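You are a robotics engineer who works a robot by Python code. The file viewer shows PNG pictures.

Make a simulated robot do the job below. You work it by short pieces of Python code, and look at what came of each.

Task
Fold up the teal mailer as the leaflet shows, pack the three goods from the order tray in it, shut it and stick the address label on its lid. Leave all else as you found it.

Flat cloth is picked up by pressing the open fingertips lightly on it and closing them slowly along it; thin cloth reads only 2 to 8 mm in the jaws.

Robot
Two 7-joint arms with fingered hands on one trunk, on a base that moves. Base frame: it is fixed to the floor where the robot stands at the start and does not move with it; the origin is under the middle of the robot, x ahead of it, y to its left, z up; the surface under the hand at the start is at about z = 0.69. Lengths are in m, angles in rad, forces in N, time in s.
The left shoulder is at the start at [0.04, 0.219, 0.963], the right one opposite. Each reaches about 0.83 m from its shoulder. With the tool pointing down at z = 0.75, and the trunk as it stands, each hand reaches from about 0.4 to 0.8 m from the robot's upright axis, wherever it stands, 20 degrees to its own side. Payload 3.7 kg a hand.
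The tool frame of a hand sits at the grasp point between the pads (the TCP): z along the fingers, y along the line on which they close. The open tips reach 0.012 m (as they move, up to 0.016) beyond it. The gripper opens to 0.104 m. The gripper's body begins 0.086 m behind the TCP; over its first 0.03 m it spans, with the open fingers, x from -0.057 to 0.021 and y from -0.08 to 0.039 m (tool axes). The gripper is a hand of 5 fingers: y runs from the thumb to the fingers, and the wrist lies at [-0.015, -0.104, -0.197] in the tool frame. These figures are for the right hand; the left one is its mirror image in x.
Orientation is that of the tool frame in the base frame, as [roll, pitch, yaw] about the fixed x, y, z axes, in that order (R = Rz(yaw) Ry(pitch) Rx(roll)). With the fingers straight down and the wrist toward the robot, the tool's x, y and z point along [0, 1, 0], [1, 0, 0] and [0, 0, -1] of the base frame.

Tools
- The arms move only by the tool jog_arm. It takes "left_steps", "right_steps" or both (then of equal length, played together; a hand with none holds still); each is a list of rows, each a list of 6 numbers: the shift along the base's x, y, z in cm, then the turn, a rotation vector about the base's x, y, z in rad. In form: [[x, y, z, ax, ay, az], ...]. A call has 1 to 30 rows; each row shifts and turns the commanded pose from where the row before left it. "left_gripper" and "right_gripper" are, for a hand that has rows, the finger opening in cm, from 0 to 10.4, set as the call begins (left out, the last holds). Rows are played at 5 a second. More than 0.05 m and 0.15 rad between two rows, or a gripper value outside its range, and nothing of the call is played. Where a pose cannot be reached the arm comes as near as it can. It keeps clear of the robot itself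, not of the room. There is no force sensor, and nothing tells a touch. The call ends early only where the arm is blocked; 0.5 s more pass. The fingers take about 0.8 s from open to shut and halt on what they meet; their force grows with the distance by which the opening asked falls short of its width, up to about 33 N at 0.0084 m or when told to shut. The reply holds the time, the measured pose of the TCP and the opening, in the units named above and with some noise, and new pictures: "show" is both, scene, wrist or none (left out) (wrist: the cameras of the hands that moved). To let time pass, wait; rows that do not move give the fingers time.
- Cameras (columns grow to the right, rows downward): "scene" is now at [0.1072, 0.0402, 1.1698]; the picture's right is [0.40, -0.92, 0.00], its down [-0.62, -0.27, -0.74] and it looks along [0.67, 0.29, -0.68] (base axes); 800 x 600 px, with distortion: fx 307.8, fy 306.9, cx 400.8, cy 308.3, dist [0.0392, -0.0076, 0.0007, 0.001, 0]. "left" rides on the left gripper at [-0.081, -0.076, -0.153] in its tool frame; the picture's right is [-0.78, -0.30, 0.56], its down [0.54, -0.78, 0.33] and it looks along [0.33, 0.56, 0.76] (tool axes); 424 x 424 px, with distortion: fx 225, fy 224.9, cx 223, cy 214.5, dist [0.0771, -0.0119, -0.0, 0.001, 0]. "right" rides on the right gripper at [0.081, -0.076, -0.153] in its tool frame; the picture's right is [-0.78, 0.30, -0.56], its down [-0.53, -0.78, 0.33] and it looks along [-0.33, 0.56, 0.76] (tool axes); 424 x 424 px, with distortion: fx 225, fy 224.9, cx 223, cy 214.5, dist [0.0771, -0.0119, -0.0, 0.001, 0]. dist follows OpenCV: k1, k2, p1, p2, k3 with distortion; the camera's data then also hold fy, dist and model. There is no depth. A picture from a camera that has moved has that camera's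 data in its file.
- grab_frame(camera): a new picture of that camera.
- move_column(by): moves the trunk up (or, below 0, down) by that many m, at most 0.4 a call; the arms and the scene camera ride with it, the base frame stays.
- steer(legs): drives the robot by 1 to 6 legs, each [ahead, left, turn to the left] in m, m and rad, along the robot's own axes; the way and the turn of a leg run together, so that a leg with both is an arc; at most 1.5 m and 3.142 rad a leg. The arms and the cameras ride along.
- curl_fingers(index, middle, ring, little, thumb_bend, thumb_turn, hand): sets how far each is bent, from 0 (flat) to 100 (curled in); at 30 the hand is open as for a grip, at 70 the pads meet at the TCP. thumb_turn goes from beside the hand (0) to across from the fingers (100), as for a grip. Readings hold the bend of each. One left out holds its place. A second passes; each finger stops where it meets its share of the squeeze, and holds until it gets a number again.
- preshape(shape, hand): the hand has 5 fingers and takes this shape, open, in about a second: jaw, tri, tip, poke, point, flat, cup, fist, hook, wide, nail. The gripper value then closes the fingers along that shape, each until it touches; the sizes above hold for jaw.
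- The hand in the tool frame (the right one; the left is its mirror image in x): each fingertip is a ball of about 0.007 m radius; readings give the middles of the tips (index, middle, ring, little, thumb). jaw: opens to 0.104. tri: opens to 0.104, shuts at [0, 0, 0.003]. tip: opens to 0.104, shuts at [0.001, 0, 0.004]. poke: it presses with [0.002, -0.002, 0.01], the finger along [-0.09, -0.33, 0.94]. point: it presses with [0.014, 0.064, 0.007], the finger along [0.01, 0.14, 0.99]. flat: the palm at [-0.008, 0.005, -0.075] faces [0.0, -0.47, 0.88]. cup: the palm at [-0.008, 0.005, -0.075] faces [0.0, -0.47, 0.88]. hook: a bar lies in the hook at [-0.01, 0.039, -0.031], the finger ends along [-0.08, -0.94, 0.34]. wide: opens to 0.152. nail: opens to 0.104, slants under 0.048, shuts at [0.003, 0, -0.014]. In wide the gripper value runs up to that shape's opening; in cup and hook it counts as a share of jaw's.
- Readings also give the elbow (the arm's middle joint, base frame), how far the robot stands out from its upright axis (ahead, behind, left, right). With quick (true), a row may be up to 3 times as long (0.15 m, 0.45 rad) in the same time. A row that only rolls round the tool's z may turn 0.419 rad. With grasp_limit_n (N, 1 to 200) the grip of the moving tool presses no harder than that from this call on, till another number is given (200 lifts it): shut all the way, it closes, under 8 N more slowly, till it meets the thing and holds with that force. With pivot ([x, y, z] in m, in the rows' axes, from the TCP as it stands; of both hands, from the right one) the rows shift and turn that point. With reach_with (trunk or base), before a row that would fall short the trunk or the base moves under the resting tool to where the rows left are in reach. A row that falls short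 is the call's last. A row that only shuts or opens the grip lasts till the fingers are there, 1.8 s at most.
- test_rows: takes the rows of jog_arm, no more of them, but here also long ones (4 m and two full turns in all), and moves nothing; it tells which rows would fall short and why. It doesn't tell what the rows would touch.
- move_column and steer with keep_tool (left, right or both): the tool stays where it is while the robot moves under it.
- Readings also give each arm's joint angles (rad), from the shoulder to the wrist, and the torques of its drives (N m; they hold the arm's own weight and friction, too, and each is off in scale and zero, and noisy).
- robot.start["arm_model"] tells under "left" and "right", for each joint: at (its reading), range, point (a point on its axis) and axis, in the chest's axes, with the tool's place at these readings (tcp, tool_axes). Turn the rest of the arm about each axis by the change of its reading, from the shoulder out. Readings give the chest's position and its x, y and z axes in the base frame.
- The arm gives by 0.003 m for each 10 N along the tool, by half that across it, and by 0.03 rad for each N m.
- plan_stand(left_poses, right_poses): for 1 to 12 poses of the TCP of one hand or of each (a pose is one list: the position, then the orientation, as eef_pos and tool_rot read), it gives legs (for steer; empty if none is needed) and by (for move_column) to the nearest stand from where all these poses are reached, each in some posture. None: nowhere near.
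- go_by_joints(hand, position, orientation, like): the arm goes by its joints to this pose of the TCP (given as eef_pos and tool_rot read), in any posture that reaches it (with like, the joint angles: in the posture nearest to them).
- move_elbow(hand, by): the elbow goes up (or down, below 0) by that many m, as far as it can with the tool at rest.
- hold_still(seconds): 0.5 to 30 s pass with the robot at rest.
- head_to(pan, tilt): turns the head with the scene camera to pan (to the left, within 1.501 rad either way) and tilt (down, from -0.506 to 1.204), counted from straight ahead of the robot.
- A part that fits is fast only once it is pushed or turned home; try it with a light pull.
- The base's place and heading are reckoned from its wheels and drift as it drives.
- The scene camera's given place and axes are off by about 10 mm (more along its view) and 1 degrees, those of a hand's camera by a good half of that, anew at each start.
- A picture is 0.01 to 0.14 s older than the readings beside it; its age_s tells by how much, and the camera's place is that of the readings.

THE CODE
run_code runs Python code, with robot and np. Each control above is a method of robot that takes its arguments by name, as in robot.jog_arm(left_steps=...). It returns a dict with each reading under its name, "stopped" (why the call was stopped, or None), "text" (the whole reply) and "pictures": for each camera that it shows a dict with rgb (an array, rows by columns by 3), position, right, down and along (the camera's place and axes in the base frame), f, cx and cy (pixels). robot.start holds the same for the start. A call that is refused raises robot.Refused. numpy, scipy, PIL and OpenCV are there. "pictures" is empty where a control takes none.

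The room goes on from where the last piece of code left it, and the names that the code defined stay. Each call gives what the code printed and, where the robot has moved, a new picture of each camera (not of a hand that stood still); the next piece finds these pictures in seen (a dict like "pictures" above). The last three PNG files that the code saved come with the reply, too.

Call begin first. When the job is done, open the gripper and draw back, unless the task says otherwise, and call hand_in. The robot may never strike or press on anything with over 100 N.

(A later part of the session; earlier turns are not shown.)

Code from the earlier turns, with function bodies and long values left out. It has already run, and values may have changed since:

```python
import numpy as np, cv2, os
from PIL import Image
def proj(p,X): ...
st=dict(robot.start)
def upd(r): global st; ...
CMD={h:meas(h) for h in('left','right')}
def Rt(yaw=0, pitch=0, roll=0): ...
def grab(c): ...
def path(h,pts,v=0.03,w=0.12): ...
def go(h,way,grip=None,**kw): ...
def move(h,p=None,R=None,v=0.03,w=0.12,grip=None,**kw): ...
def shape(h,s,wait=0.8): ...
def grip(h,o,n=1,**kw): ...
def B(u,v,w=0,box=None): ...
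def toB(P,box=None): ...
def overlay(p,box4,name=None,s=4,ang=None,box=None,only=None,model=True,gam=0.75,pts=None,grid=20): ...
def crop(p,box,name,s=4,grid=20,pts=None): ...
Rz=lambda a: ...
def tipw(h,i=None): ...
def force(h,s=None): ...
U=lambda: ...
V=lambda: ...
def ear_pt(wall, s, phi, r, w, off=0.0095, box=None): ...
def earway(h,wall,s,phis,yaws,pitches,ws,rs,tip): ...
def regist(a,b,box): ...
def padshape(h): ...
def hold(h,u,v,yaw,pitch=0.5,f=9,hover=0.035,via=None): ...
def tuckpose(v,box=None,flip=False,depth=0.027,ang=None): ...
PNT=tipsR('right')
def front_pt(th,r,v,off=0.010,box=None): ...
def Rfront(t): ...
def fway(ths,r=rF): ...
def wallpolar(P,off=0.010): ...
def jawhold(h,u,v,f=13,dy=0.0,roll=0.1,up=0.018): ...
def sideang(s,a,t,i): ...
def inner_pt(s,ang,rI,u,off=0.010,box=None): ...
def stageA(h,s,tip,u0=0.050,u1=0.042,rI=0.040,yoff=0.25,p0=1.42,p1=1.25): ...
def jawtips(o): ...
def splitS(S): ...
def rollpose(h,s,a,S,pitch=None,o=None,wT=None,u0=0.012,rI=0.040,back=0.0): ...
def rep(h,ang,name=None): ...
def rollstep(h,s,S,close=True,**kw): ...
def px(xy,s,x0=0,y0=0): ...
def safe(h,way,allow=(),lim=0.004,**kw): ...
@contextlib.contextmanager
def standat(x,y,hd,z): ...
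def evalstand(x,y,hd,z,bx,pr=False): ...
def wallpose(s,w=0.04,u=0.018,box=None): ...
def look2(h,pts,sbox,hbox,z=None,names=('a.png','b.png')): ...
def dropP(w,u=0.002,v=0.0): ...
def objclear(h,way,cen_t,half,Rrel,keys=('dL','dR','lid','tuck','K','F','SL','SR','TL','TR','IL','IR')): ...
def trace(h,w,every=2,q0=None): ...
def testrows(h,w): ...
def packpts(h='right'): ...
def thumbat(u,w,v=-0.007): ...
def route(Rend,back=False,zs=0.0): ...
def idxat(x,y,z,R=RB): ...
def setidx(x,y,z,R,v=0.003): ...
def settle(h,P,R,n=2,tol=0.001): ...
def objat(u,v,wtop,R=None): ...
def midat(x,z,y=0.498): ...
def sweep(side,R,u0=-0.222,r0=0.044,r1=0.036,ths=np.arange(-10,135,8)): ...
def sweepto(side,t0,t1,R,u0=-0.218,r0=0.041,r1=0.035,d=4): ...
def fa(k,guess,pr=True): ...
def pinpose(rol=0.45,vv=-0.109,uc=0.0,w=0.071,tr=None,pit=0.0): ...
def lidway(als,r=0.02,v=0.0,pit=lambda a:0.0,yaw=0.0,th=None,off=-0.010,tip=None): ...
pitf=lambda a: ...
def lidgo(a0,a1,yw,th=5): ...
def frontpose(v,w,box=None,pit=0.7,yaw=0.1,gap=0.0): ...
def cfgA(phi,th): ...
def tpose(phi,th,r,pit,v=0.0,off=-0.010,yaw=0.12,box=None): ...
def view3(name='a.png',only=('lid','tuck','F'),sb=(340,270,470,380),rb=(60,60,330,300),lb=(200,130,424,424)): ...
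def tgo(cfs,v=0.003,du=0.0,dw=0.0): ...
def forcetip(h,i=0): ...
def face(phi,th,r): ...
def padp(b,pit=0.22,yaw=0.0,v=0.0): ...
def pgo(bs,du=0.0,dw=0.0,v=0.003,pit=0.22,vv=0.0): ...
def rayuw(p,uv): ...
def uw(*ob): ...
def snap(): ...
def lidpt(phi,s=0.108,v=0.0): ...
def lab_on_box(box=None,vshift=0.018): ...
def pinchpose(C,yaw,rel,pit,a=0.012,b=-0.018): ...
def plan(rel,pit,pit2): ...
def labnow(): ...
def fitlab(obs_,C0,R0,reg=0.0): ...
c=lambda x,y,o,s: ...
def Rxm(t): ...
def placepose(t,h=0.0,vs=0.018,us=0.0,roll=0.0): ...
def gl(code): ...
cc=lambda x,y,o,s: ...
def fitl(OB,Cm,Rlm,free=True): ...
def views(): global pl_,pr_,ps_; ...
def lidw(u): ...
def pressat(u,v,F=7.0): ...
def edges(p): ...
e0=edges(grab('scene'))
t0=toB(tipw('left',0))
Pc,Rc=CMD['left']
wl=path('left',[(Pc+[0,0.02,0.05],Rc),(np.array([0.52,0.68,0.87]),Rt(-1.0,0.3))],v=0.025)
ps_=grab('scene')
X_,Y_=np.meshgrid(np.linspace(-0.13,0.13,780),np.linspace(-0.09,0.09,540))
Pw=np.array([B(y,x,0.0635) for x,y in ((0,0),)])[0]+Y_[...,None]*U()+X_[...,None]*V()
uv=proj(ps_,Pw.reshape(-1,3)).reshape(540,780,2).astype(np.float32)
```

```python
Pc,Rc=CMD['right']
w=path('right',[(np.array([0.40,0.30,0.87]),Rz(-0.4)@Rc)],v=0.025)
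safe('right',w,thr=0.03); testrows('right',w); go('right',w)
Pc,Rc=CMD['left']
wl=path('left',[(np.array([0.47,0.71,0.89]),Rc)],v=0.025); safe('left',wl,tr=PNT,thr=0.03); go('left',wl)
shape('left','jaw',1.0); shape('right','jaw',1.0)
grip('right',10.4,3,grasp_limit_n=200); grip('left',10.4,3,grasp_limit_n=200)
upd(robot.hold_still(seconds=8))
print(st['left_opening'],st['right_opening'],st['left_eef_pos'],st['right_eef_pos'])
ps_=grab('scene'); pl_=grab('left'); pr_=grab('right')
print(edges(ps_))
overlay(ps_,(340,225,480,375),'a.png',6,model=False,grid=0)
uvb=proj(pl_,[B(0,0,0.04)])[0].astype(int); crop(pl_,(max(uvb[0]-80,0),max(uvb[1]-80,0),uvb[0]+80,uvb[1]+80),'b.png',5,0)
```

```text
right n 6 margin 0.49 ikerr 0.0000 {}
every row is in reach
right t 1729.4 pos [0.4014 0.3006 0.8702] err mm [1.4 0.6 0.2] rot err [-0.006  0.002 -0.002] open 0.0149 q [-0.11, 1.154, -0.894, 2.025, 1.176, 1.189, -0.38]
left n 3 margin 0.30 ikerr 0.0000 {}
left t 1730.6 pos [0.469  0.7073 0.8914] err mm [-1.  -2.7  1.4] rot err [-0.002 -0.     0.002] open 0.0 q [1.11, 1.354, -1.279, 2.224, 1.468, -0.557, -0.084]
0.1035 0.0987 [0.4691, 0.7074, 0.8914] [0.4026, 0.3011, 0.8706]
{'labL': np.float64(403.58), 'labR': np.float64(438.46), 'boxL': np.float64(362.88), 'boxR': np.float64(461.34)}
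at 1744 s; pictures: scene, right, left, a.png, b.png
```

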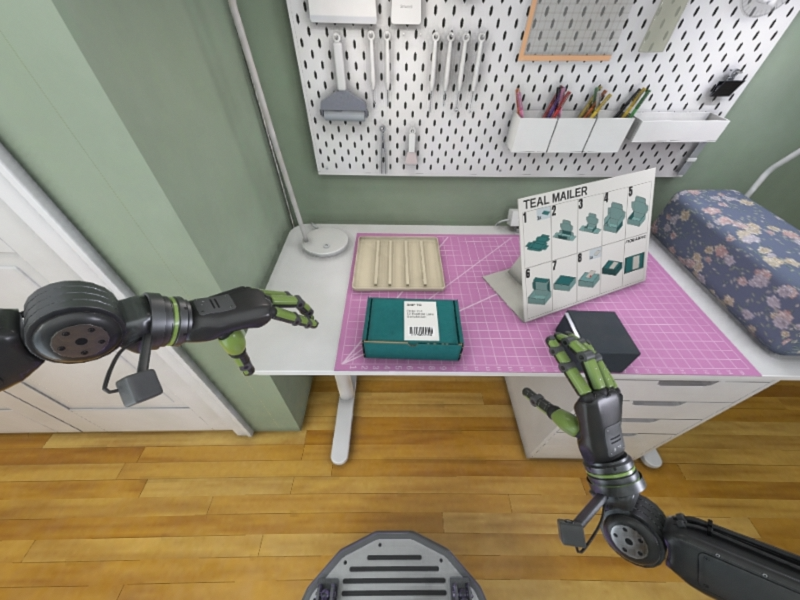

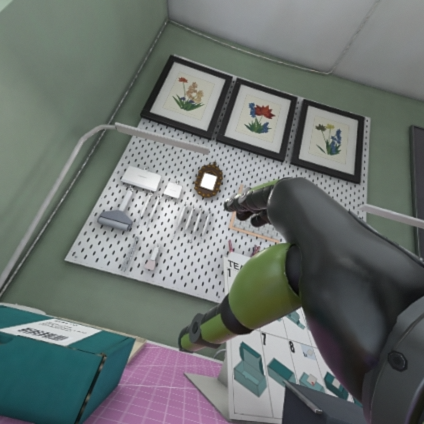

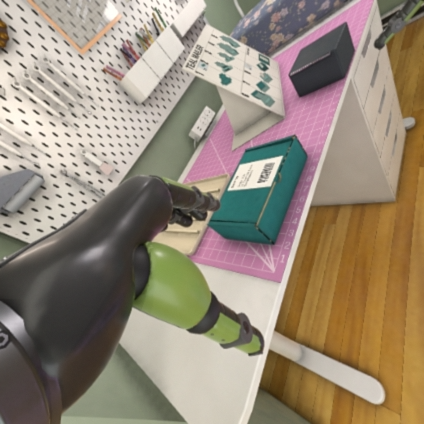

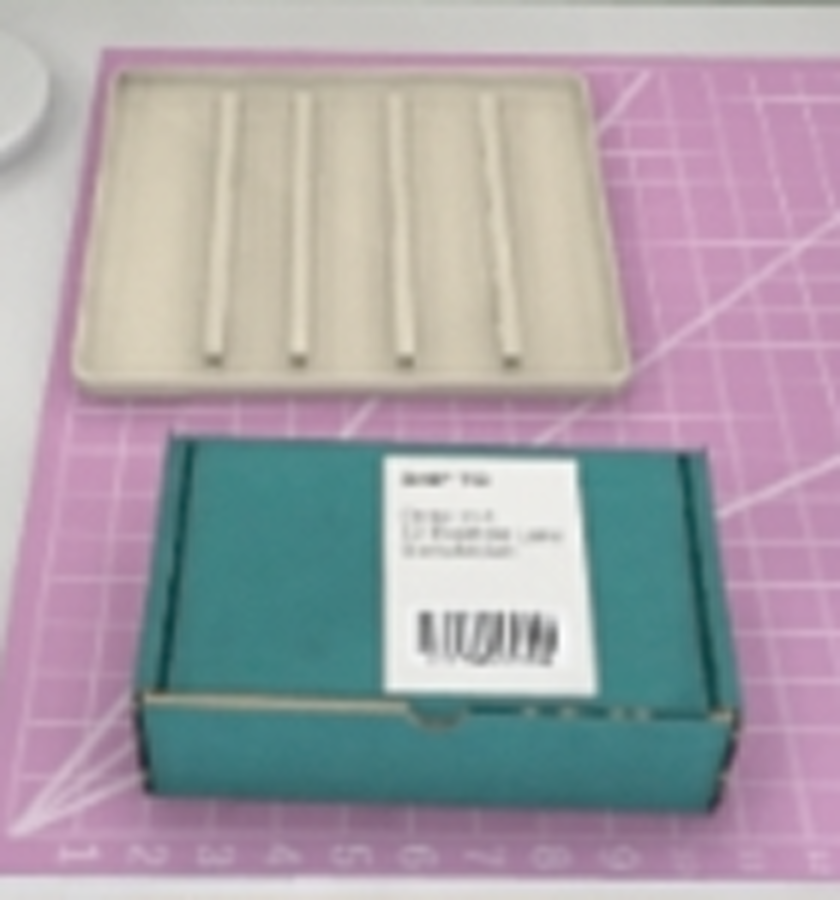

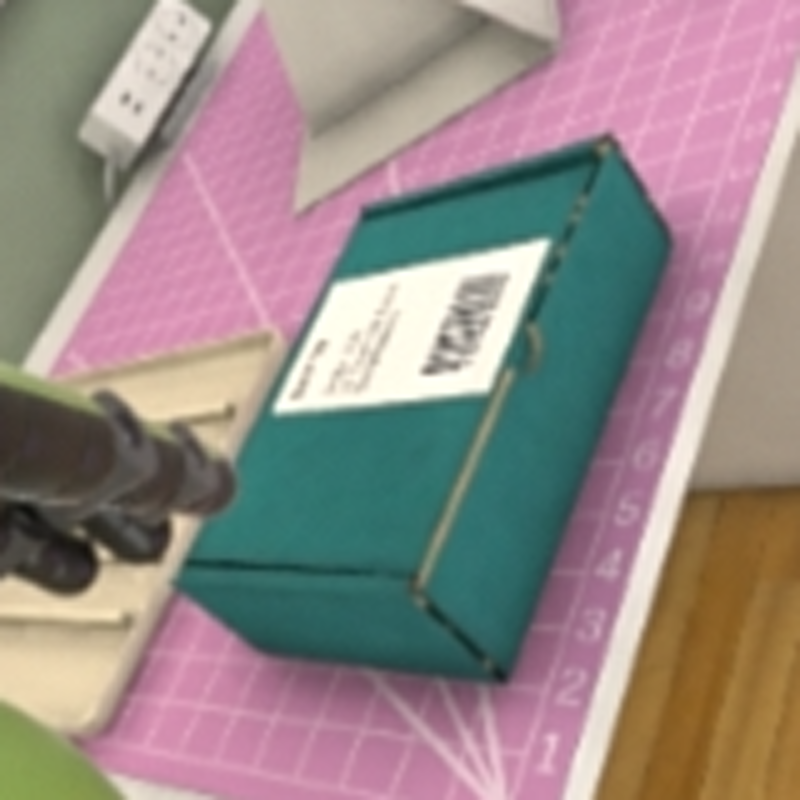

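Request:
hand_in()

```text
Handed in.
```

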